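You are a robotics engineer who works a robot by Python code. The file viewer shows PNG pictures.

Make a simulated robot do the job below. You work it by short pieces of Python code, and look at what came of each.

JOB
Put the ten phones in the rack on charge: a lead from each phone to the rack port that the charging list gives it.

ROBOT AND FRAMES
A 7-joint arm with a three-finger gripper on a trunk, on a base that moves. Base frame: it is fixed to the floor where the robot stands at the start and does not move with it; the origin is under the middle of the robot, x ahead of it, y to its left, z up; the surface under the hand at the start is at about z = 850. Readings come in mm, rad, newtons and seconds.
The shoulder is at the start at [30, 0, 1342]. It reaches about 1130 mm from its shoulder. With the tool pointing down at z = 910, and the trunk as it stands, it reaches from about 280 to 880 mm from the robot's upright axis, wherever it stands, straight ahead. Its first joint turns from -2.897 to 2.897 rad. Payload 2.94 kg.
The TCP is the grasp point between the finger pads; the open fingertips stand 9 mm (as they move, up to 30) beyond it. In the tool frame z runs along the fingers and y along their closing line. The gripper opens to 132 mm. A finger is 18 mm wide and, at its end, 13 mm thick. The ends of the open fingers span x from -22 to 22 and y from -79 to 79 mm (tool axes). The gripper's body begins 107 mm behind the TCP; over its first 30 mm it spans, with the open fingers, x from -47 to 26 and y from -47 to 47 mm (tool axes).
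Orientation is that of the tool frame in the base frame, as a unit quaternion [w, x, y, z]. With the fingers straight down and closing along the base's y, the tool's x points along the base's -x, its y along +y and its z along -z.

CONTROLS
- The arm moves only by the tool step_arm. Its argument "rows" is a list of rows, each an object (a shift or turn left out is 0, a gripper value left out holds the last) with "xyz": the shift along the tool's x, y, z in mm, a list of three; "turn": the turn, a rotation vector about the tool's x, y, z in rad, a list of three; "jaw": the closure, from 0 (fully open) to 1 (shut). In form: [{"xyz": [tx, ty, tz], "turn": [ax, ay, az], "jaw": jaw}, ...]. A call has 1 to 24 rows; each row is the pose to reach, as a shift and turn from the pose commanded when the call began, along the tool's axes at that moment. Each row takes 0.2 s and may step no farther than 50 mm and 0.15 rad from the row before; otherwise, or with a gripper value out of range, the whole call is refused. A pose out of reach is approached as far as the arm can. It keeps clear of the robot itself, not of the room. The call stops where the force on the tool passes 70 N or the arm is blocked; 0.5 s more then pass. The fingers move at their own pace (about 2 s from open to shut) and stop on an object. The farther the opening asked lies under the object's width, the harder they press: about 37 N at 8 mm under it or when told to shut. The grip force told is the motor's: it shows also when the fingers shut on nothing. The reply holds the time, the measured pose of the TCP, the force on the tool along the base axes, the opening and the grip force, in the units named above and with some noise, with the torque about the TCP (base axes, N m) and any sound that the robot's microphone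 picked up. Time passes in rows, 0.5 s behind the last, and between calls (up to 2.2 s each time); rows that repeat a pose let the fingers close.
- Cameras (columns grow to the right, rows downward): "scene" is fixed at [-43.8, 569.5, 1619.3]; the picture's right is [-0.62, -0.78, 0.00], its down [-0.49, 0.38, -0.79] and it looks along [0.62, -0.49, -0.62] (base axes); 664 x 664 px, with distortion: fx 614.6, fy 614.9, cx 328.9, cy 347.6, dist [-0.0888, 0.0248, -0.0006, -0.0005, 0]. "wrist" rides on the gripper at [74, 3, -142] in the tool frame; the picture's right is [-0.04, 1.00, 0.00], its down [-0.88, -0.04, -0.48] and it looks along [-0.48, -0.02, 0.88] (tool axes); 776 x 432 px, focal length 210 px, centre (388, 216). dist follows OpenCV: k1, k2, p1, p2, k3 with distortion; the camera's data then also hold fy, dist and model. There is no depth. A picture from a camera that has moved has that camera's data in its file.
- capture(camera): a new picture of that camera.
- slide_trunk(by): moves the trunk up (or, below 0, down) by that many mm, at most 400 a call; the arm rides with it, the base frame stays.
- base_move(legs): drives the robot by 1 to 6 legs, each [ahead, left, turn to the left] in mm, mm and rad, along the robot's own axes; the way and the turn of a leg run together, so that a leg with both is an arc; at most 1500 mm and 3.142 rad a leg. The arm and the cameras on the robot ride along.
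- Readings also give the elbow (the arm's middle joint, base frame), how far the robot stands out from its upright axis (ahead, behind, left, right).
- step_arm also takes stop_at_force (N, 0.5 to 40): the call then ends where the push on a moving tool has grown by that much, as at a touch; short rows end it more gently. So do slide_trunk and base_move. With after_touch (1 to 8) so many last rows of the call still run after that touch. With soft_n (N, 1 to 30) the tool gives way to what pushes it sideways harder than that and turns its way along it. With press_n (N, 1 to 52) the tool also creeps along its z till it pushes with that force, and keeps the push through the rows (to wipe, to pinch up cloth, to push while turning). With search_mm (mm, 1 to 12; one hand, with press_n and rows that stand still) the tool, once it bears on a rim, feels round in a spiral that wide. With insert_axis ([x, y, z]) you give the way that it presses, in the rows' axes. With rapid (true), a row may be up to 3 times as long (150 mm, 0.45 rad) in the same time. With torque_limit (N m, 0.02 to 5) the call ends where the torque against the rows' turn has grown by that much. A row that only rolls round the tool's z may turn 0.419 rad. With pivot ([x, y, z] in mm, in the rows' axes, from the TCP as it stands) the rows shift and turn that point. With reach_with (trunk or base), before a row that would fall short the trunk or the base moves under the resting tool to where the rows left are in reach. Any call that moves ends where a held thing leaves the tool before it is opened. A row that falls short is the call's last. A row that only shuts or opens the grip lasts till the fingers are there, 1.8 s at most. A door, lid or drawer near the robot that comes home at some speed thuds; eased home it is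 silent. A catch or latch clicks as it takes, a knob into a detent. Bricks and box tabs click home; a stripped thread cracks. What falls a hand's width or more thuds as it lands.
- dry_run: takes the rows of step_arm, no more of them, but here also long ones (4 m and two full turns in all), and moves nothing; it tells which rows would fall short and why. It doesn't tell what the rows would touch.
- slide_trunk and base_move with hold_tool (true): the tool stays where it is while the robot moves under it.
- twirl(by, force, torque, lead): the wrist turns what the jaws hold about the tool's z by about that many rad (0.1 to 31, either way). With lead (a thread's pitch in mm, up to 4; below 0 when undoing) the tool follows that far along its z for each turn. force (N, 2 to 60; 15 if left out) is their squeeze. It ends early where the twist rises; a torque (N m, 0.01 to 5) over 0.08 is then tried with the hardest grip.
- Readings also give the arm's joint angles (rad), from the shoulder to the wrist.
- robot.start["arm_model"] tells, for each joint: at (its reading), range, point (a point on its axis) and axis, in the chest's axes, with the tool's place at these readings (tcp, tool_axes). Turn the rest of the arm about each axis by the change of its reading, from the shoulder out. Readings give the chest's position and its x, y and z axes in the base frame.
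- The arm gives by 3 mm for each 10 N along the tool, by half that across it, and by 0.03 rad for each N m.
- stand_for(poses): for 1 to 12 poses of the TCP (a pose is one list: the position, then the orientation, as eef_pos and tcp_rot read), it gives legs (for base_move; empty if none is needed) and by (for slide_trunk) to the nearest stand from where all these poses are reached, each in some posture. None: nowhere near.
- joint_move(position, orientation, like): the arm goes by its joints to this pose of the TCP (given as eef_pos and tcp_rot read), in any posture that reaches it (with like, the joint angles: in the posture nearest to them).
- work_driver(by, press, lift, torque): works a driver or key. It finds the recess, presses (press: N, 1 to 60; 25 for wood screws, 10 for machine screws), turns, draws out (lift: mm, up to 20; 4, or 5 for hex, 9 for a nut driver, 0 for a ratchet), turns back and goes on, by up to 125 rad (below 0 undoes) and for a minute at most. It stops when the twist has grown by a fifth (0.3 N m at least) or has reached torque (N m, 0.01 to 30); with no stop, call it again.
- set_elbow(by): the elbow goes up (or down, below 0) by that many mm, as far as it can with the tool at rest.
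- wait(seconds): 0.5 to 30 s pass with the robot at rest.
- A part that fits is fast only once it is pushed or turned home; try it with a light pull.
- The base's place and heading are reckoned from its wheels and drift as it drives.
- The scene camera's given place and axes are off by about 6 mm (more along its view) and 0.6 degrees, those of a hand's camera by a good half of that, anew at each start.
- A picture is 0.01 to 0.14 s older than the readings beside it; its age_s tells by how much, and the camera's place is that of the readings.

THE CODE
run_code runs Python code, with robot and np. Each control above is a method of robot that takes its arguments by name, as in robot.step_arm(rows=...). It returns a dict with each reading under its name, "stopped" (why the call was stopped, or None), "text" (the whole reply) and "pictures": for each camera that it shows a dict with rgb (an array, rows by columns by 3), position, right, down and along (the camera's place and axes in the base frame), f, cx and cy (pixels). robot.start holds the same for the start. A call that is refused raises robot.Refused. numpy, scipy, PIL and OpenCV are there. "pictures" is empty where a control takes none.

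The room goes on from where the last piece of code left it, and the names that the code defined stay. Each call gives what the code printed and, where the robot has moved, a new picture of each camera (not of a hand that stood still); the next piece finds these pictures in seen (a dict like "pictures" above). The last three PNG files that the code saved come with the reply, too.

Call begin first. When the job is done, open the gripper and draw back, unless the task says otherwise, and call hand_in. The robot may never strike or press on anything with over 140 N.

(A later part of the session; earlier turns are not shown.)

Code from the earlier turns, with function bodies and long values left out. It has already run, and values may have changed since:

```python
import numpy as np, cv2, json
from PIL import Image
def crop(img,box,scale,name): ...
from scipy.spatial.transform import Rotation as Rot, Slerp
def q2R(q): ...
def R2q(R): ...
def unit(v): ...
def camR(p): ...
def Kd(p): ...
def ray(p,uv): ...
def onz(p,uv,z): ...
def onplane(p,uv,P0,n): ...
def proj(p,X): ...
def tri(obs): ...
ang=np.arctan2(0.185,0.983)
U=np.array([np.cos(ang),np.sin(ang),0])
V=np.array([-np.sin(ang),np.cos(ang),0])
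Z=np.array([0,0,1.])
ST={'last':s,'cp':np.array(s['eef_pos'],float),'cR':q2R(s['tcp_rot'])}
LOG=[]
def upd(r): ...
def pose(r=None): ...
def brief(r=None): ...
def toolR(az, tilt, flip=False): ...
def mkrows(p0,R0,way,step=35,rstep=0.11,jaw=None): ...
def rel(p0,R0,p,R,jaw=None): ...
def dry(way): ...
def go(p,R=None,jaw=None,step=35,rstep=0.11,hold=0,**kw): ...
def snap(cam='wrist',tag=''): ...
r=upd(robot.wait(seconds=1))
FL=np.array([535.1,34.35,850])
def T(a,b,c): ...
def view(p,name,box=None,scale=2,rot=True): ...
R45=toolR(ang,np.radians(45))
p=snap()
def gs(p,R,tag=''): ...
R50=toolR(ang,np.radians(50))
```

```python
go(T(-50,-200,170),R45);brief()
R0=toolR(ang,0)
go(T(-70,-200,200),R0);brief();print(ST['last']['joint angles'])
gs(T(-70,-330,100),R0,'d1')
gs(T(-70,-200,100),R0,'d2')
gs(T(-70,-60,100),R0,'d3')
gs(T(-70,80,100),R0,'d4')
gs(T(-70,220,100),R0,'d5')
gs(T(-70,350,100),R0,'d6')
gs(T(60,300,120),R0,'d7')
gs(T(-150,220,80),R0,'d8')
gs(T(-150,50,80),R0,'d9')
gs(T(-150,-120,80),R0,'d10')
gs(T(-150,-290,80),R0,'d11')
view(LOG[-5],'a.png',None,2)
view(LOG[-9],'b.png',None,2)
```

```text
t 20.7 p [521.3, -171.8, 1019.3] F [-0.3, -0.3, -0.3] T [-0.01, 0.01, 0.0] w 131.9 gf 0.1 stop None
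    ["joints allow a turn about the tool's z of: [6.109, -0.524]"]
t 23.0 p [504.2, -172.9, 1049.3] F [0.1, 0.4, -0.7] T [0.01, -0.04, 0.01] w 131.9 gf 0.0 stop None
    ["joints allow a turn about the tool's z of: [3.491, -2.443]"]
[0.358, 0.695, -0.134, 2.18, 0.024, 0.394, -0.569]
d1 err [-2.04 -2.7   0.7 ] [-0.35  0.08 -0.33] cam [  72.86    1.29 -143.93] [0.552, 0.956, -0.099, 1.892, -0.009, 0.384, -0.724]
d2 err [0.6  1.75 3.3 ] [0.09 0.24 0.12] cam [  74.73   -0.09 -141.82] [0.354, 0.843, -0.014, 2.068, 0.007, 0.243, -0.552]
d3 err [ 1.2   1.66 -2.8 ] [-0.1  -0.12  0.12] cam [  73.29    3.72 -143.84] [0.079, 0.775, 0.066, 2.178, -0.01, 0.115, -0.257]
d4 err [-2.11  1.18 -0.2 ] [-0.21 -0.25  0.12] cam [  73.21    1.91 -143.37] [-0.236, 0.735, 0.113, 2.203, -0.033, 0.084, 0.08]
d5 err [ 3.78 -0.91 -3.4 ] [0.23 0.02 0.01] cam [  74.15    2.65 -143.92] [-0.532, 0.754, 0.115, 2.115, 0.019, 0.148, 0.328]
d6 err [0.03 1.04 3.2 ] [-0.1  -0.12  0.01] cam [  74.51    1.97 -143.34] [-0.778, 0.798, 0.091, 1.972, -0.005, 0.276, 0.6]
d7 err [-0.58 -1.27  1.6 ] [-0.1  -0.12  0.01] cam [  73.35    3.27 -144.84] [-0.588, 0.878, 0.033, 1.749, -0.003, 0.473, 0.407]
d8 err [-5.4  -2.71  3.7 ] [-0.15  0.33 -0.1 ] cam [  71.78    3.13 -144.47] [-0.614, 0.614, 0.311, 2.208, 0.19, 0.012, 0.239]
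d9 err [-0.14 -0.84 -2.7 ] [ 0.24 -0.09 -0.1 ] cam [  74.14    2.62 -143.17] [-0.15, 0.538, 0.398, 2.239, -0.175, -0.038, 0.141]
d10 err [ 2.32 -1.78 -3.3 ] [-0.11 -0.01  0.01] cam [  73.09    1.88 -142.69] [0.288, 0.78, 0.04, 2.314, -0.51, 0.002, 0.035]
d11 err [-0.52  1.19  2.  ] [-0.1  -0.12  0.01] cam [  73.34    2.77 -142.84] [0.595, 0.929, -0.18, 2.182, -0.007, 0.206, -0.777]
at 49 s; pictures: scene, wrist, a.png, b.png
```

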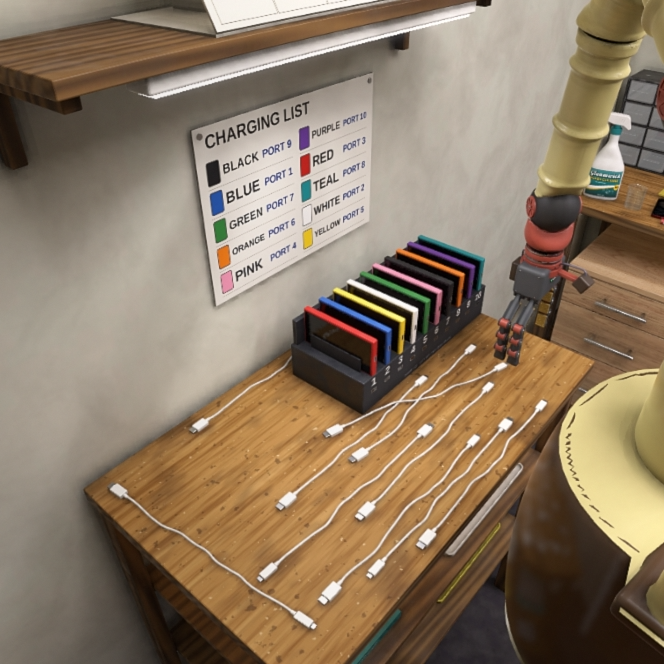

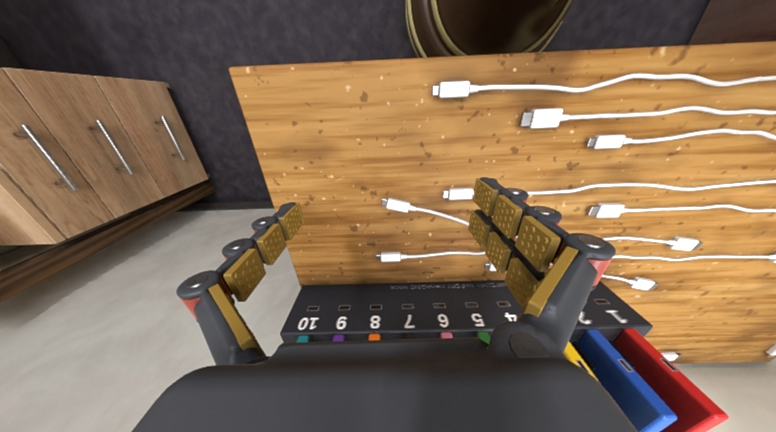

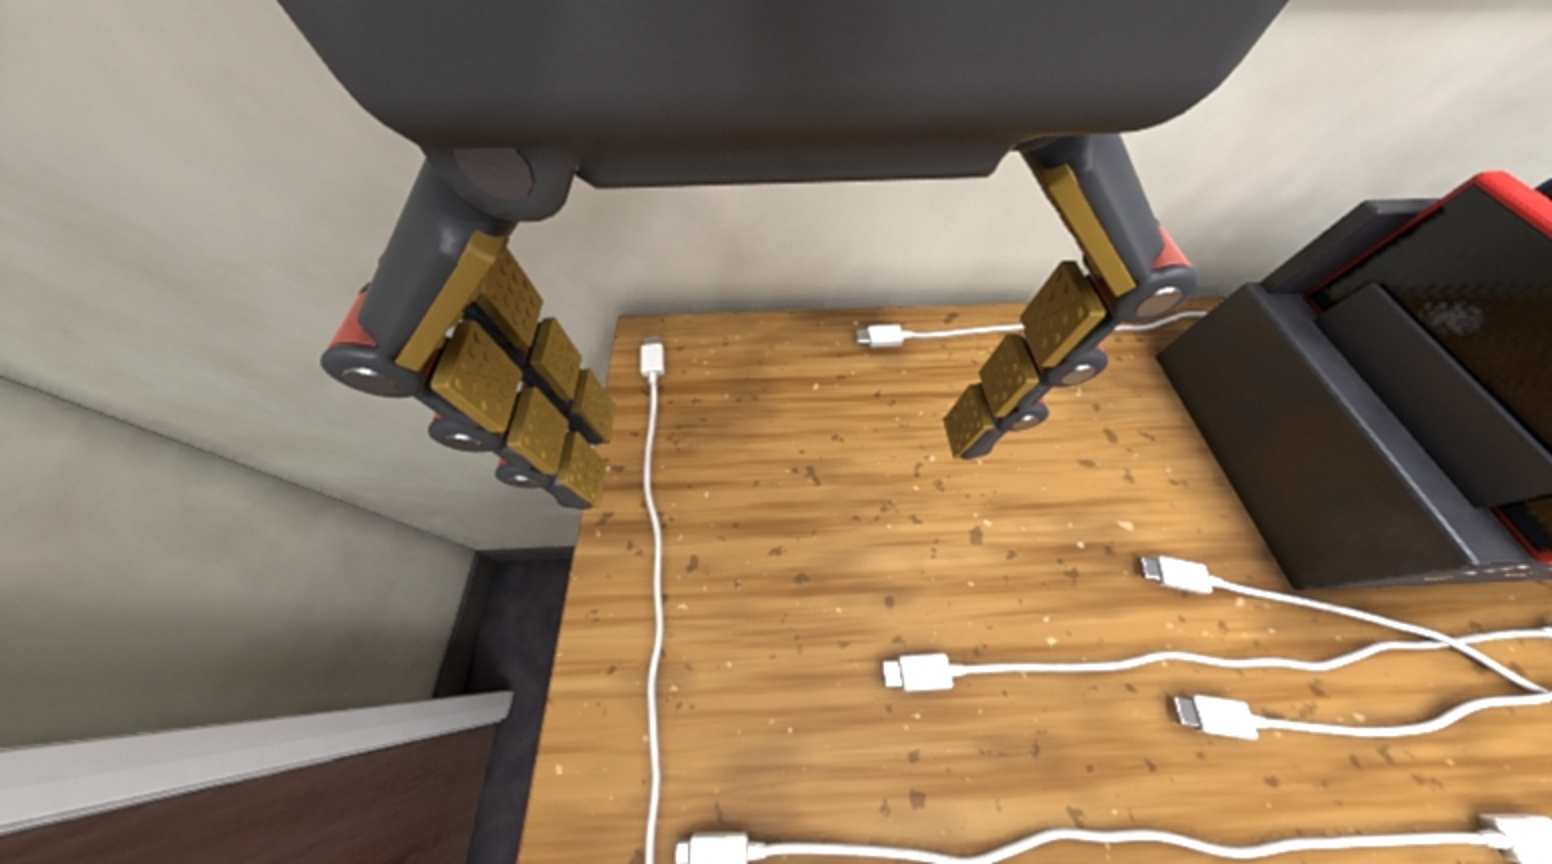

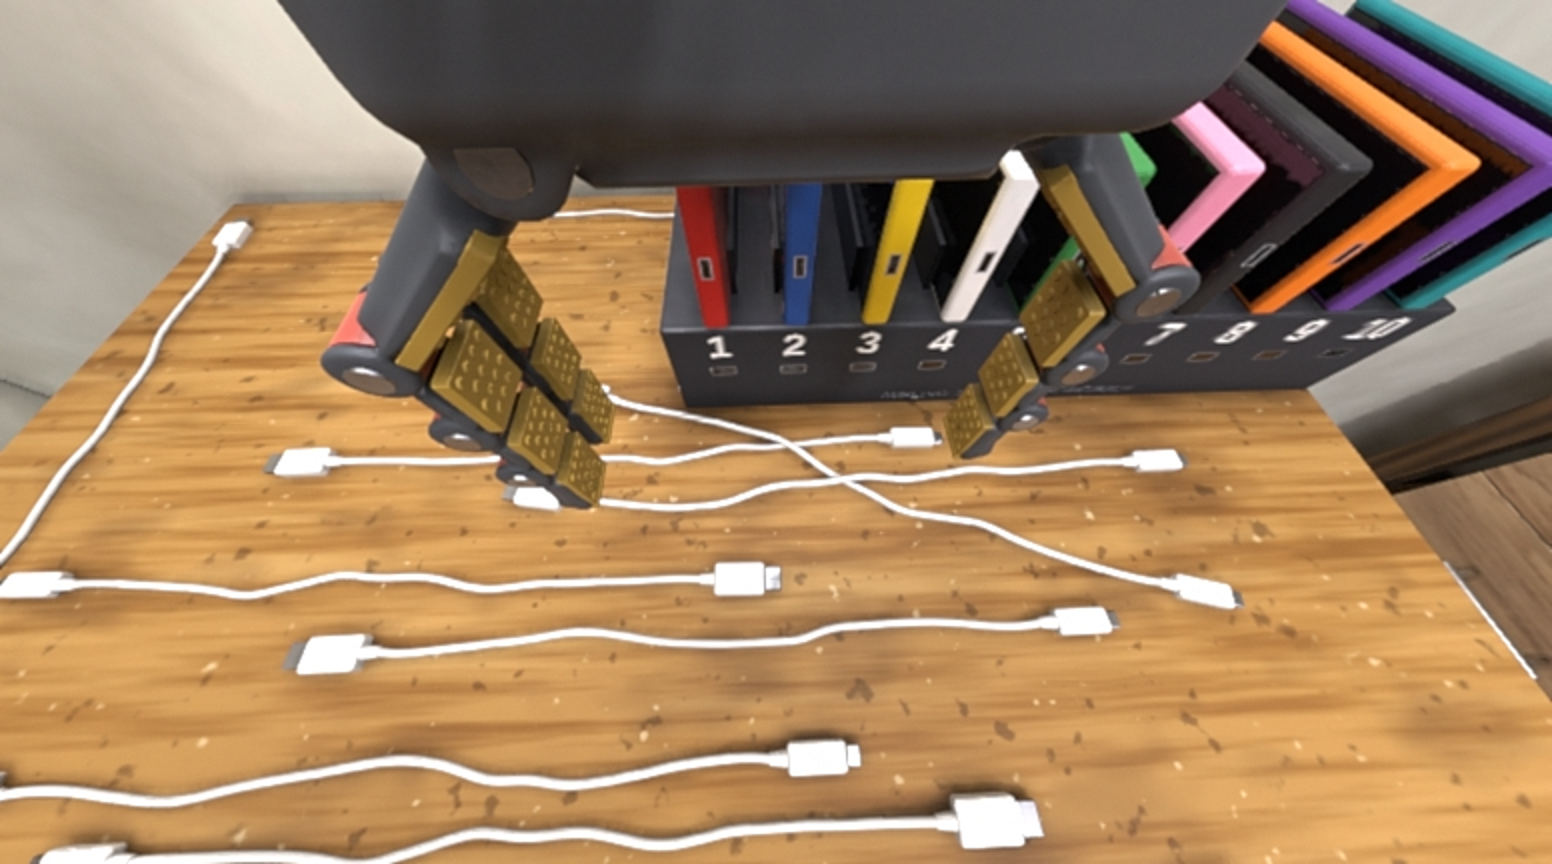

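```python
TM=np.array([U,V,Z]).T
def toT(X): return (np.array(X)-FL)@TM
def gmask_open():
    m=np.ones((432,776),np.uint8)
    cv2.fillPoly(m,[np.array([(120,432),(160,370),(212,358),(175,300),(180,272),(218,262),(225,238),(250,215),(298,197),(308,225),(270,275),(245,305),(268,338),(490,335),(495,315),(510,310),(464,230),(472,175),(500,175),(530,188),(565,210),(575,228),(605,232),(620,255),(570,358),(615,375),(645,432)])],0)
    return m
GM=gmask_open()
def projfast(p,X):
    Xc=(X-p['position'])@camR(p).T
    return np.stack([Xc[...,0]/Xc[...,2]*p['f']+p['cx'],Xc[...,1]/Xc[...,2]*p['f']+p['cy']],-1),Xc[...,2]
def rect(p,O,e1,e2,w,h,res,mask=None):
    g=O+np.arange(w)[None,:,None]*res*e1+np.arange(h)[:,None,None]*res*e2
    uv,d=projfast(p,g);uv=uv.astype(np.float32)
    im=cv2.remap(p['rgb'],uv[...,0],uv[...,1],cv2.INTER_CUBIC)
    m=cv2.remap(mask if mask is not None else np.ones(p['rgb'].shape[:2],np.uint8),uv[...,0],uv[...,1],cv2.INTER_NEAREST)*(d>20)
    return im,m.astype(bool),d
res=1.0
OT=T(220,520,0)
def tmap(p,res=1.0,mask=None,z=0): return rect(p,OT+z*Z,-V,-U,int(980/res),int(520/res),res,mask)
acc=np.zeros((520,980,3));wt=np.zeros((520,980))
for p in LOG:
    im,m,d=tmap(p,1.0,GM)
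    w=m/np.maximum(d,1)**6
    acc+=im*w[...,None];wt+=w
mos=(acc/np.maximum(wt,1e-30)[...,None]).astype(np.uint8)
Image.fromarray(mos).resize((1568,832)).save('a.png')
print(len(LOG))
```

```text
19
at 49 s; pictures: a.png
```

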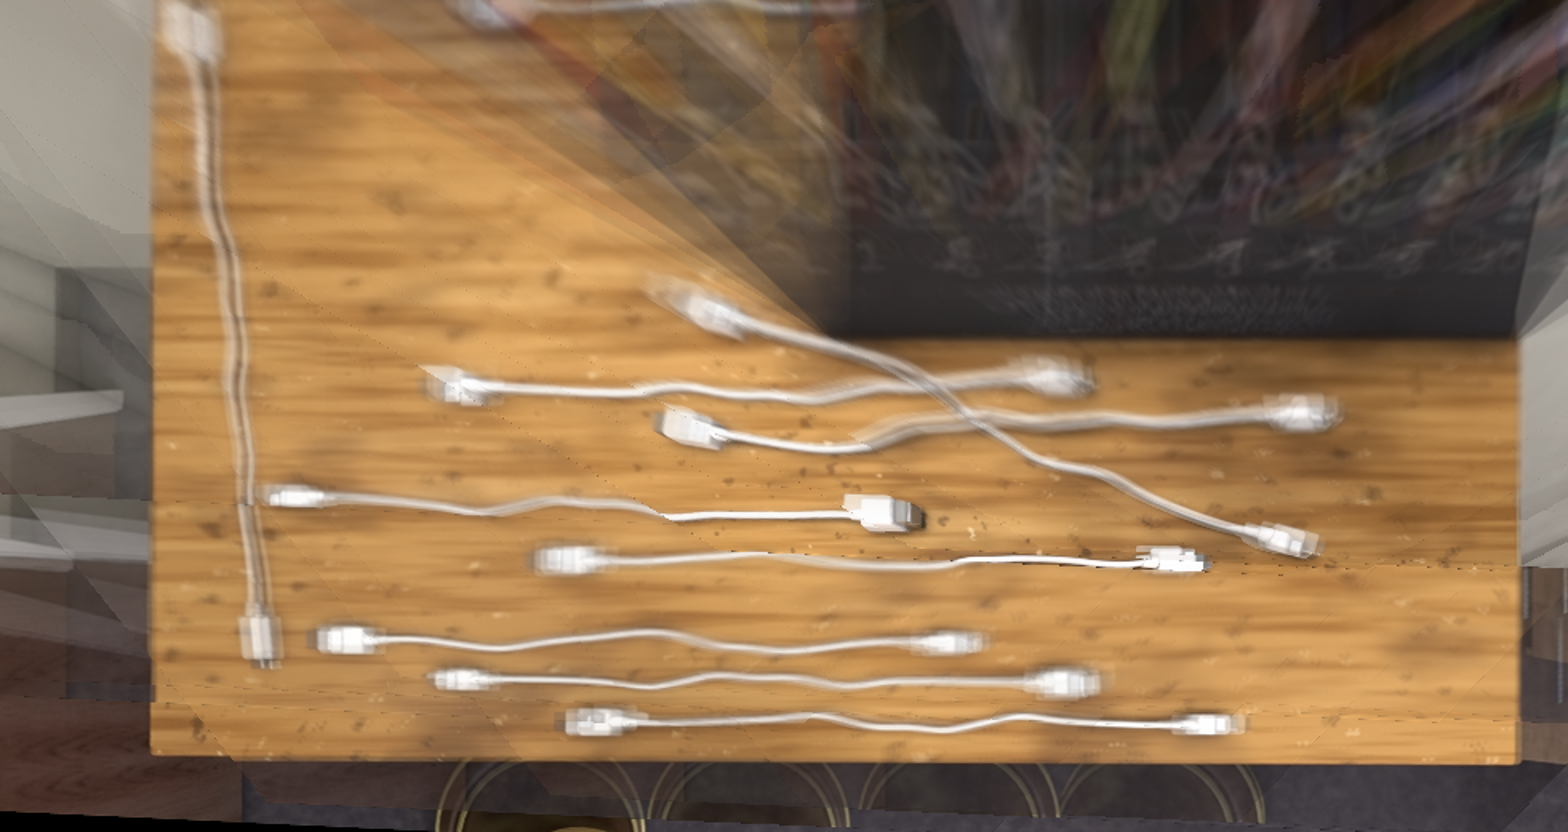

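```python
from scipy.optimize import least_squares
from scipy import ndimage as ndi
def woodmask(p,gm):
    x=cv2.GaussianBlur(p['rgb'],(0,0),1.0).astype(float)
    m=(x[...,0]-x[...,2]>0.28*x[...,0])&(x[...,0]>50)&(x[...,1]>0.5*x[...,0])&(x[...,1]<0.88*x[...,0])
    m=cv2.morphologyEx(m.astype(np.uint8),cv2.MORPH_CLOSE,np.ones((3,3),np.uint8))
    return cv2.erode(m*gm,np.ones((3,3),np.uint8))
def hp(im,m,s1=1.0,s2=6):
    g=np.log(im.astype(np.float32).mean(-1)+5);mf=m.astype(np.float32)
    a=cv2.GaussianBlur(g*mf,(0,0),s1)/(cv2.GaussianBlur(mf,(0,0),s1)+1e-4)
    b=cv2.GaussianBlur(g*mf,(0,0),s2)/(cv2.GaussianBlur(mf,(0,0),s2)+1e-4)
    return ((a-b)*mf).astype(np.float32)
def subpix(c):
    j,i=np.unravel_index(np.argmax(c),c.shape)
    if j in(0,c.shape[0]-1) or i in (0,c.shape[1]-1): return None
    g=np.array([c[j,i+1]-c[j,i-1],c[j+1,i]-c[j-1,i]])/2
    hxy=(c[j+1,i+1]+c[j-1,i-1]-c[j+1,i-1]-c[j-1,i+1])/4
    H=np.array([[c[j,i+1]+c[j,i-1]-2*c[j,i],hxy],[hxy,c[j+1,i]+c[j-1,i]-2*c[j,i]]])
    if np.linalg.det(H)<=1e-8: return None
    d=-np.linalg.solve(H,g)
    if np.abs(d).max()>1: return None
    return i+d[0],j+d[1],c[j,i],-np.linalg.eigvalsh(H).max()
def table_tracks(imgs,res=0.7,hw=14,sr=12,z=0):
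    R_=[]
    for p in imgs:
        im,m,d=tmap(p,res,woodmask(p,GM),z)
        g=toT(OT)[None,None]+np.stack(np.broadcast_arrays(-np.arange(m.shape[0])[:,None]*res,-np.arange(m.shape[1])[None,:]*res,0),-1)
        m&=(g[...,0]>-250)&(g[...,1]<420)&(g[...,1]>-425)&((g[...,1]>10)|(g[...,0]<2))
        dist=np.linalg.norm(g-toT(p['position']),axis=-1);foot=d/210*dist/(p['position'][2]-850)
        m&=foot<2.6
        R_.append((hp(im,m,1.2,8),m,foot))
    best=np.argmin([np.where(cv2.erode(m.astype(np.uint8),np.ones((15,15)))>0,f,99) for h,m,f in R_],0)
    tracks=[]
    for k,(h,m,f) in enumerate(R_):
        mm=((best==k)&(cv2.erode(m.astype(np.uint8),np.ones((17,17)))>0)).astype(np.uint8)
        if mm.sum()<100: continue
        e=cv2.cornerMinEigenVal(h,7,3)*mm
        pk=(e==cv2.dilate(e,np.ones((25,25))))&(e>2e-5)
        for y,x in zip(*np.nonzero(pk)):
            if min(x,y)<hw+sr or x>=h.shape[1]-hw-sr or y>=h.shape[0]-hw-sr: continue
            tp=h[y-hw:y+hw+1,x-hw:x+hw+1];obs=[]
            for j,(h2,m2,f2) in enumerate(R_):
                if m2[y-8:y+9,x-8:x+9].mean()<0.97: continue
                c=cv2.matchTemplate(h2[y-hw-sr:y+hw+sr+1,x-hw-sr:x+hw+sr+1],tp,cv2.TM_CCOEFF_NORMED)
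                o=subpix(c)
                if o is None or o[2]<0.72 or o[3]<0.012: continue
                X=OT+z*Z-V*(x+o[0]-sr)*res-U*(y+o[1]-sr)*res
                obs.append((j,projfast(imgs[j],X)[0]))
            if len(obs)>=3: tracks.append((OT+z*Z-V*x*res-U*y*res,obs))
    return tracks
IM=LOG[1:19]
TT=table_tracks(IM)
print(len(TT),np.bincount([j for X,o in TT for j,_ in o]))
# rack front
OF=T(8,20,160)
def fmap(p,res=0.4,mask=None,a=8): return rect(p,T(a,20,160),-V,-Z,int(470/res),int(170/res),res,mask)
ims=[fmap(IM[k],0.4,GM)[0] for k in [1,3,6,8]]
Image.fromarray(np.vstack(ims)).save('a.png')
```

```text
387 [ 76  57  64  48  34  61  80 148 165 209 229 195 124  91 121 183 138 122]
at 49 s; pictures: a.png
```

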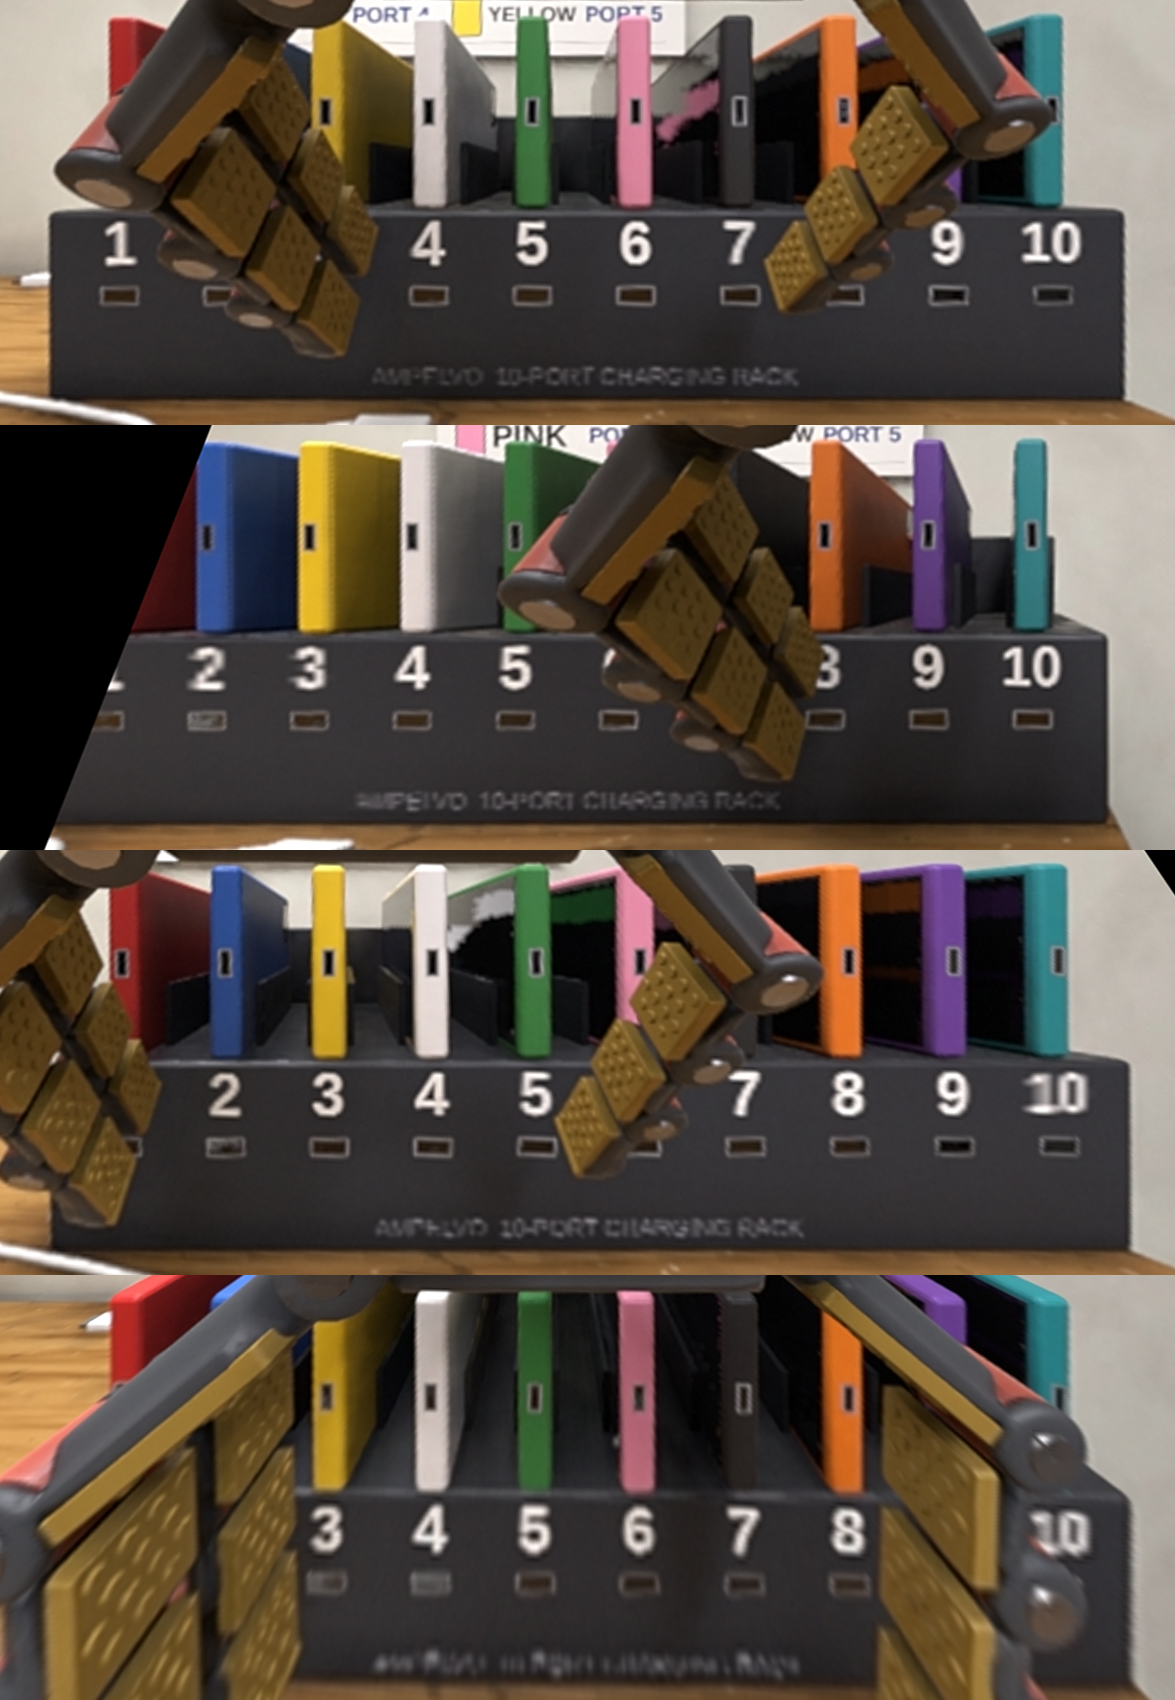

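```python
import scipy.sparse as sp
def gray(im): return im.astype(np.float32).mean(-1)
def face_tracks(imgs,a,ref,res=0.4):
    Rs=[fmap(p,res,GM,a) for p in imgs]
    tr=[]
    for n in range(10):
        k=ref[n];x=int((47.8+41.5*n-(0 if k==0 else 0))/res);y=int(97/res);hx,hy,sr=36,28,25
        tp=gray(Rs[k][0])[y-hy:y+hy+1,x-hx:x+hx+1];obs=[]
        for j,(im,m,d) in enumerate(Rs):
            cp=toT(imgs[j]['position']);Xn=np.array([a,20-x*res,160-y*res]);dv=cp-Xn
            if -dv[0]/np.linalg.norm(dv)<0.45 or np.linalg.norm(dv)>380: continue
            if m[y-hy:y+hy,x-hx:x+hx].mean()<0.9: continue
            c=cv2.matchTemplate(gray(im)[y-hy-sr:y+hy+sr+1,x-hx-sr:x+hx+sr+1],tp,cv2.TM_CCOEFF_NORMED)
            o=subpix(c)
            if o is None or o[2]<0.8: continue
            obs.append((j,projfast(imgs[j],T(a,20-(x+o[0]-sr)*res,160-(y+o[1]-sr)*res))[0]))
        tr.append((T(a,20-x*res,160-y*res),obs))
    return tr
FT=face_tracks(IM,12,[0,6,6,1,1,1,1,2,3,3])
print([len(o) for X,o in FT])
def BA(imgs,TT,FT,sp_=1.5,sr_=0.004):
    n=len(imgs);nt=len(TT);nf=len(FT)
    P0=np.array([p['position'] for p in imgs]);R0_=np.array([camR(p) for p in imgs]);TR=np.array([p['tR'] for p in imgs])
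    ci=[];pi=[];uv=[];w=[]
    for k,(X,o) in enumerate(TT+FT):
        for j,u in o: ci.append(j);pi.append(k);uv.append(u);w.append(1/0.3 if k<nt else 1/0.15)
    ci=np.array(ci);pi=np.array(pi);uv=np.array(uv);w=np.array(w)
    X0=np.array([X for X,o in TT+FT])
    # x: mount(6), table z(1), f(1), cams 6n, table pts 2nt, face pts 3nf
    def unpack(x):
        mt=x[:3];mr=x[3:6]*1e-3;zt=x[6];c=x[8:8+6*n].reshape(n,6)
        P=P0+TR@mt+c[:,:3]
        Rw=Rot.from_rotvec(TR@mr+c[:,3:]*1e-3).as_matrix()
        Rc=R0_@np.transpose(Rw,(0,2,1))
        X=X0.copy();X[:nt,:2]+=x[8+6*n:8+6*n+2*nt].reshape(nt,2);X[:nt,2]=850+zt;X[nt:]+=x[8+6*n+2*nt:].reshape(nf,3)
        return P,Rc,X,c
    def fun(x):
        P,Rc,X,c=unpack(x)
        Xc=np.einsum('nij,nj->ni',Rc[ci],X[pi]-P[ci]);f=210+x[7]
        r=(Xc[:,:2]/Xc[:,2:]*f+[388,216]-uv)*w[:,None]
        r=r/np.sqrt(np.sqrt(1+(r**2).sum(1,keepdims=True)/4))
        return np.concatenate([r.ravel(),(c[:,:3]/sp_).ravel(),(c[:,3:]*1e-3/sr_).ravel(),x[:3]/4,x[3:6]/8,[x[7]/2]])
    x=np.zeros(8+6*n+2*nt+3*nf)
    for it in range(12):
        r=fun(x);J=np.zeros((len(r),len(x)))
        for k in range(8+6*n):
            d=x.copy();d[k]+=1e-3;J[:,k]=(fun(d)-r)/1e-3
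        rowp=np.repeat(pi,2);m=len(rowp)
        for a in range(3):
            d=x.copy()
            if a<2: d[8+6*n+a:8+6*n+2*nt:2]+=1e-3
            d[8+6*n+2*nt+a::3]+=1e-3
            dr=((fun(d)-r)/1e-3)[:m]
            col=np.where(rowp<nt,8+6*n+2*rowp+a,8+6*n+2*nt+3*(rowp-nt)+a);ok=(rowp>=nt)|(a<2)
            J[np.arange(m)[ok],col[ok]]=dr[ok]
        Js=sp.csr_matrix(J);H=(Js.T@Js).toarray()+1e-6*np.eye(len(x));dx=-np.linalg.solve(H,Js.T@r);x+=dx
    P,Rc,X,c=unpack(x);r=fun(x)[:2*len(ci)].reshape(-1,2)/w[:,None]
    print('rms px',np.sqrt((r[pi<nt]**2).mean()),np.sqrt((r[pi>=nt]**2).mean()),'mount',x[:6],'z',x[6],'f',x[7])
    out=[]
    for k,p in enumerate(imgs):
        q=dict(p);q['position']=P[k];q['right'],q['down'],q['along']=Rc[k];q['f']=210+x[7];out.append(q)
    return out,X,c,x
IMb,XB,cB,xB=BA(IM,TT,FT)
for p,q,c in zip(IM,IMb,cB): print(p['tag'],c,'| cam in tool(eef)',p['tR'].T@(q['position']-p['tp']))
print(toT(XB[len(TT):]))
```

```text
[5, 6, 5, 7, 6, 7, 6, 7, 6, 5]
rms px 0.20435493495749563 0.5950406484444661 mount [-1.14 23.07  2.65 -0.31 -1.74  3.12] z 1.810044121547499 f 0.05335367693321529
 [ 0.15 -0.23  0.57 -0.25  1.84  0.35] | cam in tool(eef) [  71.47   24.88 -139.36]
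c1 [ 0.54  1.05  0.37 -0.83 -1.11 -0.4 ] | cam in tool(eef) [  71.54   26.19 -140.11]
c2 [-0.25  0.79 -0.25 -1.95  1.37 -0.72] | cam in tool(eef) [  71.01   24.8  -140.47]
c3 [ 0.14 -0.31 -0.75  2.25 -2.34  1.67] | cam in tool(eef) [  71.71   24.51 -139.03]
c4 [ 0.19 -0.82  0.61 -0.4  -1.38  0.87] | cam in tool(eef) [  70.24   24.43 -139.86]
c5 [ 0.58 -0.19 -0.52  1.15 -0.23  0.93] | cam in tool(eef) [  71.6    25.36 -140.62]
c6 [ 1.43 -0.3   0.15  0.68 -0.86 -0.38] | cam in tool(eef) [  71.31   25.54 -140.45]
d1 [-0.23  0.97 -0.09  0.23  0.2  -0.5 ] | cam in tool(eef) [  71.77   25.36 -141.19]
d2 [ 1.67  2.05  0.82 -0.03  1.    1.59] | cam in tool(eef) [  71.57   24.69 -139.99]
d3 [ 0.25  0.04  0.15  0.57 -0.03  0.54] | cam in tool(eef) [  71.9    26.78 -141.34]
d4 [-0.25  0.47  0.12 -1.59 -0.15  0.28] | cam in tool(eef) [  72.23   25.5  -140.85]
d5 [-0.01  0.06  0.78 -1.52 -1.26 -1.52] | cam in tool(eef) [  73.01   25.79 -142.05]
d6 [ 1.    0.72  0.23  1.07  0.28 -0.9 ] | cam in tool(eef) [  72.26   25.57 -140.92]
d7 [-0.12 -0.97 -0.59  0.01  0.52  0.43] | cam in tool(eef) [  72.51   25.42 -141.6 ]
d8 [-0.86 -0.14 -0.32  0.43  0.52 -0.02] | cam in tool(eef) [  71.51   26.23 -141.49]
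d9 [ 1.33  0.47  0.03  1.57  0.14 -0.86] | cam in tool(eef) [  71.61   25.91 -140.54]
d10 [0.64 0.51 0.68 1.09 1.37 0.28] | cam in tool(eef) [  71.22   25.34 -140.72]
d11 [ 0.45 -0.34  0.84  0.01 -0.13 -0.1 ] | cam in tool(eef) [  71.83   25.42 -141.03]
[[  11.53   -7.84   64.93]
 [   9.04  -48.71   65.08]
 [   6.71  -88.88   65.7 ]
 [  10.17 -129.78   64.21]
 [   8.65 -170.25   64.33]
 [  10.13 -210.65   64.03]
 [  12.48 -252.74   62.24]
 [  12.19 -294.18   62.46]
 [  11.31 -337.15   63.22]
 [  10.52 -377.91   63.16]]
at 49 s; pictures: none, as the robot has not moved
```

```python
print(ST['last']["joints allow a turn about the tool's z of"])
go(T(-100,-200,200),R0)
gs(T(-100,0,190),toolR(ang+np.pi/2,0),'e1')
gs(T(-100,230,90),toolR(ang+np.pi/2,0),'e2')
gs(T(-40,230,190),toolR(ang+np.pi/4,0),'e3')
gs(T(-60,150,90),toolR(ang-np.pi/4,0),'e4')
gs(T(-110,100,90),toolR(ang-np.pi/2,0),'e5')
gs(T(-130,-150,90),toolR(ang-np.pi/2,0),'e6')
gs(T(-110,-200,90),toolR(ang-np.pi/4,0),'e7')
gs(T(-90,-100,120),toolR(ang,0),'e8')
```

```text
Traceback (most recent call last):
  File "code11", line 2, in <module>
    print(ST['last']["joints allow a turn about the tool's z of"])
          ~~~~~~~~~~^^^^^^^^^^^^^^^^^^^^^^^^^^^^^^^^^^^^^^^^^^^^^
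KeyError: "joints allow a turn about the tool's z of"
at 49 s; pictures: none, as the robot has not moved
```

```python
go(T(-130,-200,200),R0)
gs(T(-100,0,190),toolR(ang+np.pi/2,0),'e1')
gs(T(-100,230,90),toolR(ang+np.pi/2,0),'e2')
gs(T(-40,230,190),toolR(ang+np.pi/4,0),'e3')
gs(T(-60,150,90),toolR(ang-np.pi/4,0),'e4')
gs(T(-110,100,90),toolR(ang-np.pi/2,0),'e5')
gs(T(-130,-150,90),toolR(ang-np.pi/2,0),'e6')
gs(T(-110,-200,90),toolR(ang-np.pi/4,0),'e7')
gs(T(-90,-100,120),toolR(ang,0),'e8')
def BA(imgs,TT,FT,sp_=1.5,sr_=0.003):
    n=len(imgs);nt=len(TT);nf=len(FT)
    P0=np.array([p['position'] for p in imgs]);R0_=np.array([camR(p) for p in imgs]);TR=np.array([p['tR'] for p in imgs])
    ci=[];pi=[];uv=[];w=[]
    for k,(X,o) in enumerate(TT+FT):
        for j,u in o: ci.append(j);pi.append(k);uv.append(u);w.append(1/0.25 if k<nt else 1/0.15)
    ci=np.array(ci);pi=np.array(pi);uv=np.array(uv);w0=np.array(w);W={'w':w0.copy()}
    X0=np.array([X for X,o in TT+FT])
    def unpack(x):
        mt=x[:3];mr=x[3:6]*1e-3;zt=x[6];c=x[8:8+6*n].reshape(n,6)
        P=P0+TR@mt+c[:,:3]
        Rw=Rot.from_rotvec(TR@mr+c[:,3:]*1e-3).as_matrix()
        Rc=R0_@np.transpose(Rw,(0,2,1))
        X=X0.copy();X[:nt,:2]+=x[8+6*n:8+6*n+2*nt].reshape(nt,2);X[:nt,2]=850+zt;X[nt:]+=x[8+6*n+2*nt:].reshape(nf,3)
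        return P,Rc,X,c
    def fun(x):
        P,Rc,X,c=unpack(x)
        Xc=np.einsum('nij,nj->ni',Rc[ci],X[pi]-P[ci]);f=210+x[7]
        r=(Xc[:,:2]/Xc[:,2:]*f+[388,216]-uv)*W['w'][:,None]
        return np.concatenate([r.ravel(),(c[:,:3]/sp_).ravel(),(c[:,3:]*1e-3/sr_).ravel(),x[:3]/4,x[3:6]/8,[x[7]/2]])
    x=np.zeros(8+6*n+2*nt+3*nf);m=2*len(ci)
    for it in range(10):
        if it>1:
            e=np.linalg.norm(fun(x)[:m].reshape(-1,2),axis=1)/W['w']*w0;W['w']=w0/np.sqrt(1+(e/1.5)**2)
        r=fun(x);J=np.zeros((len(r),len(x)))
        def df(d): return (fun(x+d)-fun(x-d))/2e-3
        for k in range(8+6*n):
            d=x*0;d[k]=1e-3;J[:,k]=df(d)
        rowp=np.repeat(pi,2)
        for a in range(3):
            d=x*0
            if a<2: d[8+6*n+a:8+6*n+2*nt:2]=1e-3
            d[8+6*n+2*nt+a::3]=1e-3
            dr=df(d)[:m]
            col=np.where(rowp<nt,8+6*n+2*rowp+a,8+6*n+2*nt+3*(rowp-nt)+a);ok=(rowp>=nt)|(a<2)
            J[np.arange(m)[ok],col[ok]]=dr[ok]
        Js=sp.csr_matrix(J);H=(Js.T@Js).toarray()+1e-6*np.eye(len(x));dx=-np.linalg.solve(H,Js.T@r);x+=dx
    P,Rc,X,c=unpack(x);r=fun(x)[:m].reshape(-1,2)/W['w'][:,None]
    print('rms px',np.sqrt((r[pi<nt]**2).mean()),np.sqrt((r[pi>=nt]**2).mean()),'mount',x[:6],'z',x[6],'f',x[7])
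    print([(pi[k]-nt,ci[k],r[k].round(1).tolist()) for k in range(len(r)) if pi[k]>=nt and np.abs(r[k]).max()>0.5])
    out=[]
    for k,p in enumerate(imgs):
        q=dict(p);q['position']=P[k];q['right'],q['down'],q['along']=Rc[k];q['f']=210+x[7];out.append(q)
    return out,X,c,x
IM=LOG[1:]
TT=table_tracks(IM);FT=face_tracks(IM,12,[0,6,6,1,1,1,1,2,3,3])
IMb,XB,cB,xB=BA(IM,TT,FT)
for p,q,c in zip(IM,IMb,cB): print(p['tag'],c,'| cam in tool(eef)',p['tR'].T@(q['position']-p['tp']))
print(toT(XB[len(TT):]))
```

```text
e1 err [-1.23 -4.65  1.7 ] [-0.09  0.07  0.05] cam [  75.56    2.57 -141.5 ] [-0.026, 0.56, -0.103, 2.426, -0.005, 0.255, -1.726]
e2 err [-2.39  1.21 -0.5 ] [ 0.15  0.18 -0.11] cam [  73.94    2.93 -144.52] [-0.588, 0.773, 0.007, 2.251, 0.045, 0.106, -1.213]
e3 err [ 1.35 -1.48  1.6 ] [ 0.11 -0.2  -0.12] cam [  73.96    3.44 -144.77] [-0.536, 0.634, -0.077, 2.182, 0.0, 0.398, -0.436]
e4 err [0.51 1.04 1.8 ] [-0.19  0.18  0.37] cam [  72.18    3.27 -141.16] [-0.389, 0.75, 0.072, 2.171, -0.003, 0.148, 0.986]
e5 err [ 0.7   2.42 -1.6 ] [ 0.07  0.09 -0.36] cam [  71.74    3.36 -143.59] [-0.29, 0.698, 0.127, 2.286, 0.11, 0.028, 1.569]
e6 err [ 2.21 -1.39  1.3 ] [-0.07 -0.09  0.05] cam [  74.02    2.62 -143.51] [0.33, 0.688, 0.159, 2.185, -0.003, 0.103, 1.056]
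e7 err [-1.09 -1.66 -2.  ] [ 0.07  0.22 -0.1 ] cam [  74.38    1.58 -143.02] [0.405, 0.726, 0.147, 2.082, 0.01, 0.187, 0.185]
e8 err [-1.45  0.07 -1.6 ] [-0.08 -0.35 -0.1 ] cam [  74.15    2.32 -143.24] [0.185, 0.62, 0.173, 2.169, 0.003, 0.169, -0.372]
rms px 0.48962674334114725 0.08164170828323453 mount [-0.2   1.85  2.18 -0.64 -2.44  3.55] z 1.316145624905749 f 0.5900047517759324
[]
 [-0.15 -0.55  0.48 -0.71  2.27  0.44] | cam in tool(eef) [  72.72    3.4  -140.  ]
c1 [ 0.32  0.74  0.37 -1.24 -0.8  -0.72] | cam in tool(eef) [  72.64    4.7  -140.78]
c2 [-0.4   0.44 -0.49 -1.96  0.85 -0.79] | cam in tool(eef) [  72.26    3.26 -140.94]
c3 [-0.14 -0.46 -0.67  1.11 -1.69  0.73] | cam in tool(eef) [  72.78    3.19 -139.78]
c4 [ 0.   -1.26  0.72 -0.97 -0.53  1.37] | cam in tool(eef) [  71.26    2.81 -140.6 ]
c5 [ 0.26 -0.63 -0.68  0.91  0.22  1.26] | cam in tool(eef) [  72.92    3.76 -141.25]
c6 [ 1.19 -0.62  0.09  0.22 -0.92 -0.51] | cam in tool(eef) [  72.51    4.05 -141.06]
d1 [-0.6   0.64 -0.69 -0.   -0.31 -0.33] | cam in tool(eef) [  73.13    3.88 -141.05]
d2 [ 1.2   1.7   0.4  -0.22  0.65  1.76] | cam in tool(eef) [  73.03    3.2  -140.04]
d3 [-0.15 -0.25 -0.34  0.29 -0.24  0.71] | cam in tool(eef) [  73.28    5.35 -141.31]
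d4 [-0.68  0.16 -0.41 -1.79 -0.54  0.46] | cam in tool(eef) [  73.64    4.05 -140.79]
d5 [-0.34 -0.23  0.47 -1.63 -1.54 -1.32] | cam in tool(eef) [  74.32    4.33 -142.2 ]
d6 [ 0.71  0.43 -0.06  1.18  0.16 -0.58] | cam in tool(eef) [  73.54    4.11 -141.09]
d7 [-0.18 -1.28 -0.93  0.27  0.67  0.22] | cam in tool(eef) [  73.56    3.9  -141.72]
d8 [-1.34 -0.48 -0.83  0.37 -0.32  0.37] | cam in tool(eef) [  72.97    4.76 -141.44]
d9 [ 1.    0.18 -0.38  1.34 -0.12 -0.64] | cam in tool(eef) [  72.92    4.47 -140.6 ]
d10 [0.22 0.26 0.11 0.7  1.01 0.41] | cam in tool(eef) [  72.62    3.94 -140.62]
d11 [-0.01 -0.66  0.26 -0.21 -0.45  0.06] | cam in tool(eef) [  73.28    3.97 -140.91]
e1 [-0.48  0.47  1.17 -0.8   0.19 -1.41] | cam in tool(eef) [  74.8     4.8  -140.48]
e2 [-0.36 -0.83  0.39 -0.3   1.64 -0.95] | cam in tool(eef) [  74.49    5.29 -142.73]
e3 [ 0.63  0.65 -0.21 -2.79  0.44 -0.65] | cam in tool(eef) [  72.86    5.14 -142.37]
e4 [-1.15  0.01  0.81 -1.7  -0.84 -0.38] | cam in tool(eef) [  72.93    4.48 -139.78]
e5 [ 0.1   0.48 -0.03  0.09  0.18 -1.24] | cam in tool(eef) [  71.99    5.39 -141.38]
e6 [ 0.3  -0.69 -0.23  0.55 -0.91 -0.17] | cam in tool(eef) [  73.08    4.64 -141.09]
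e7 [ 0.27  0.83  0.72  0.16 -0.2  -0.98] | cam in tool(eef) [  74.43    4.26 -141.55]
e8 [-0.22  0.97 -0.02 -0.33 -1.3   0.85] | cam in tool(eef) [  73.98    5.16 -141.04]
[[   5.94  -33.46   67.17]
 [   5.55  -70.74   65.59]
 [   5.25 -110.31   65.47]
 [   4.81 -152.46   64.42]
 [   4.48 -191.88   64.36]
 [   4.26 -231.28   64.27]
 [   3.96 -270.65   64.25]
 [   3.56 -314.43   63.24]
 [   3.34 -359.44   63.84]
 [   3.06 -398.8    63.73]]
at 77 s; pictures: scene, wrist
```

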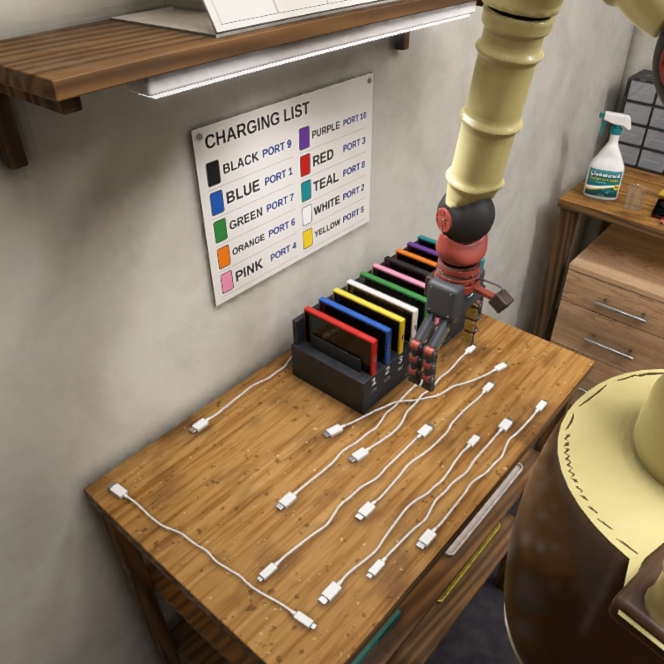

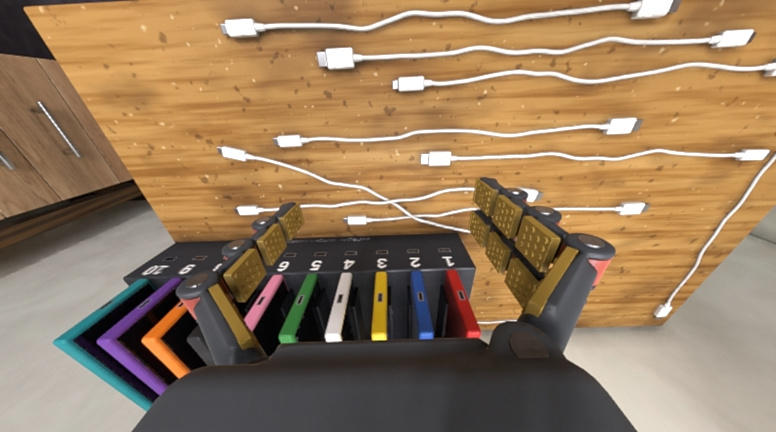

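```python
FP=XB[len(TT):]
co=np.polyfit(toT(FP)[:,1],toT(FP)[:,0],1);print(co)
ZT=850+xB[6]
Vn=unit(V+co[0]*U);Un=np.cross(Vn,Z)
FLn=T(co[1],0,0);FLn[2]=ZT
U,V,FL=Un,Vn,FLn;TM=np.array([U,V,Z]).T;ang=np.arctan2(U[1],U[0]);OT=T(220,520,0)
print(U,V,FL,np.degrees(ang),toT(FP))
def fuse(imgs,a,b0,c0,w,h,res,cosmin=0.6,dmax=300):
    acc=0;wt=0
    for p in imgs:
        im,m,d=rect(p,T(a,b0,c0),-V,-Z,int(w/res),int(h/res),res,cv2.erode(GM,np.ones((5,5))))
        g=np.stack(np.broadcast_arrays(a,b0-np.arange(m.shape[1])[None,:]*res,c0-np.arange(m.shape[0])[:,None]*res),-1)
        dv=g-toT(p['position']);ds=np.linalg.norm(dv,axis=-1);cs=dv[...,0]/ds
        ww=m*(cs>cosmin)*(ds<dmax)*(cs/np.maximum(d,1)*150)**4
        acc=acc+im*ww[...,None];wt=wt+ww
    return (acc/np.maximum(wt,1e-12)[...,None])
def grid(img,b0,c0,res,step=10,sgnb=-1,sgnc=-1):
    img=np.ascontiguousarray(np.clip(img,0,255).astype(np.uint8));h,w=img.shape[:2]
    for b in range(-1000,1000,step):
        x=int(round((b-b0)*sgnb/res))
        if 0<=x<w:
            cv2.line(img,(x,0),(x,8),(255,0,0),1)
            if b%(2*step)==0: cv2.putText(img,str(b),(x-12,22),0,0.4,(255,0,0),1)
    for c in range(-1000,1000,step):
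        y=int(round((c-c0)*sgnc/res))
        if 0<=y<h: cv2.line(img,(0,y),(8,y),(255,0,0),1);cv2.putText(img,str(c),(10,y+4),0,0.4,(255,0,0),1)
    return img
FA=fuse(IMb,0,10,160,450,165,0.25)
Image.fromarray(grid(FA,10,160,0.25)).save('a.png')
```

```text
[0.01 6.09]
[ 0.98  0.18 -0.  ] [-0.18  0.98  0.  ] [541.08  35.48 851.32] 10.209986267619945 [[   0.11  -33.46   65.86]
 [   0.02  -70.74   64.27]
 [   0.02 -110.31   64.15]
 [  -0.09 -152.46   63.1 ]
 [  -0.11 -191.89   63.05]
 [  -0.02 -231.29   62.96]
 [  -0.02 -270.66   62.94]
 [  -0.07 -314.44   61.92]
 [   0.06 -359.45   62.52]
 [   0.09 -398.81   62.41]]
at 77 s; pictures: a.png
```

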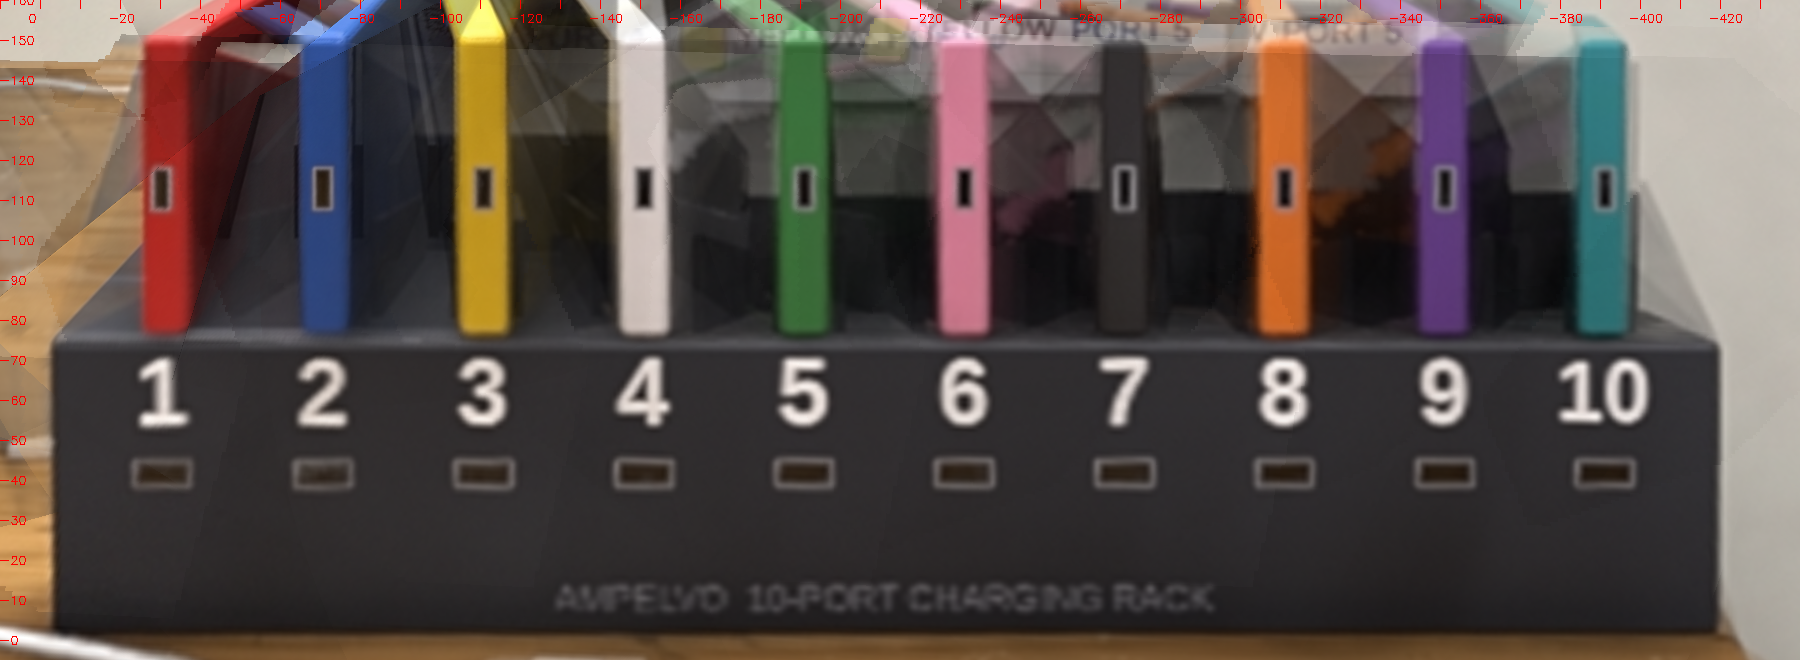

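```python
def rimtemp(w,h,t,res,blur,half):
    xs=(np.arange(2*half[0]+1)-half[0])*res;ys=(np.arange(2*half[1]+1)-half[1])*res
    from scipy.special import erf
    def box(w,h): return np.outer(0.5*(erf((ys+h/2)/blur/1.414)-erf((ys-h/2)/blur/1.414)),0.5*(erf((xs+w/2)/blur/1.414)-erf((xs-w/2)/blur/1.414)))
    return box(w,h).astype(np.float32),box(w-2*t,h-2*t).astype(np.float32)
def findport(p,X,kind,mask=None,sr=2.5):
    res=0.1;w,h=(15.2,7.8) if kind=='A' else (5.2,11.2)
    half=(int((w/2+1)/res),int((h/2+1)/res));n=int(sr/res)
    im,m,d=rect(p,X+V*(half[0]+n)*res+Z*(half[1]+n)*res,-V,-Z,2*(half[0]+n)+1,2*(half[1]+n)+1,res,mask)
    if m.mean()<0.999: return None
    o,i=rimtemp(w,h,1.1,res,0.5*d.mean()/170,half)
    g=im.astype(np.float32).min(-1) if kind=='A' else gray(im)
    tp=(o-i) if kind=='A' else -i
    c=cv2.matchTemplate(g,tp,cv2.TM_CCOEFF_NORMED);s_=subpix(c)
    if s_ is None: return None
    return X-V*(s_[0]-n)*res-Z*(s_[1]-n)*res,s_[2]
PA={};PC={}
for kind,D,c in [('A',PA,41.7),('C',PC,112.9)]:
    for n in range(1,11):
        X=T(0,-30.4-40.07*(n-1),c);obs=[]
        for p in IMb:
            dv=toT(X)-toT(p['position']);ds=np.linalg.norm(dv)
            if dv[0]/ds<0.55 or ds>330: continue
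            f=findport(p,X,kind,GM)
            if f is not None and f[1]>0.6: obs.append((p,projfast(p,f[0])[0]))
        X,e=tri(obs);D[n]=toT(X);print(kind,n,toT(X),len(obs),np.abs(e).max())
Image.fromarray(np.clip(fuse(IMb,0,-130,160,130,165,0.12),0,255).astype(np.uint8)).save('a.png')
```

```text
A 1 [ -0.71 -30.92  42.05] 7 0.3
A 2 [ -0.59 -70.93  41.9 ] 8 0.3
A 3 [  -0.59 -110.95   41.86] 6 0.1
A 4 [  -0.71 -151.05   42.03] 9 0.2
A 5 [  -0.57 -191.03   42.01] 9 0.2
A 6 [  -0.35 -230.99   41.95] 9 0.1
A 7 [  -0.42 -271.02   42.03] 10 0.2
A 8 [  -0.35 -311.09   41.98] 8 0.1
A 9 [  -0.39 -351.04   41.95] 9 0.2
A 10 [  -0.41 -390.98   42.  ] 7 0.1
C 1 [ -0.72 -30.81 113.22] 4 0.3
C 2 [ -0.48 -70.7  113.11] 7 0.9
C 3 [  -0.38 -110.84  113.07] 5 0.5
C 4 [  -0.62 -150.89  113.12] 8 0.4
C 5 [  -0.42 -190.98  113.09] 6 0.2
C 6 [  -0.25 -231.01  113.04] 6 0.1
C 7 [-1863.91  -399.81   -80.55] 1 0.0
C 8 [  -0.35 -311.    113.05] 6 0.3
C 9 [  -0.48 -351.02  113.02] 7 0.2
C 10 [  -0.34 -391.01  113.  ] 4 0.2
at 77 s; pictures: a.png
```

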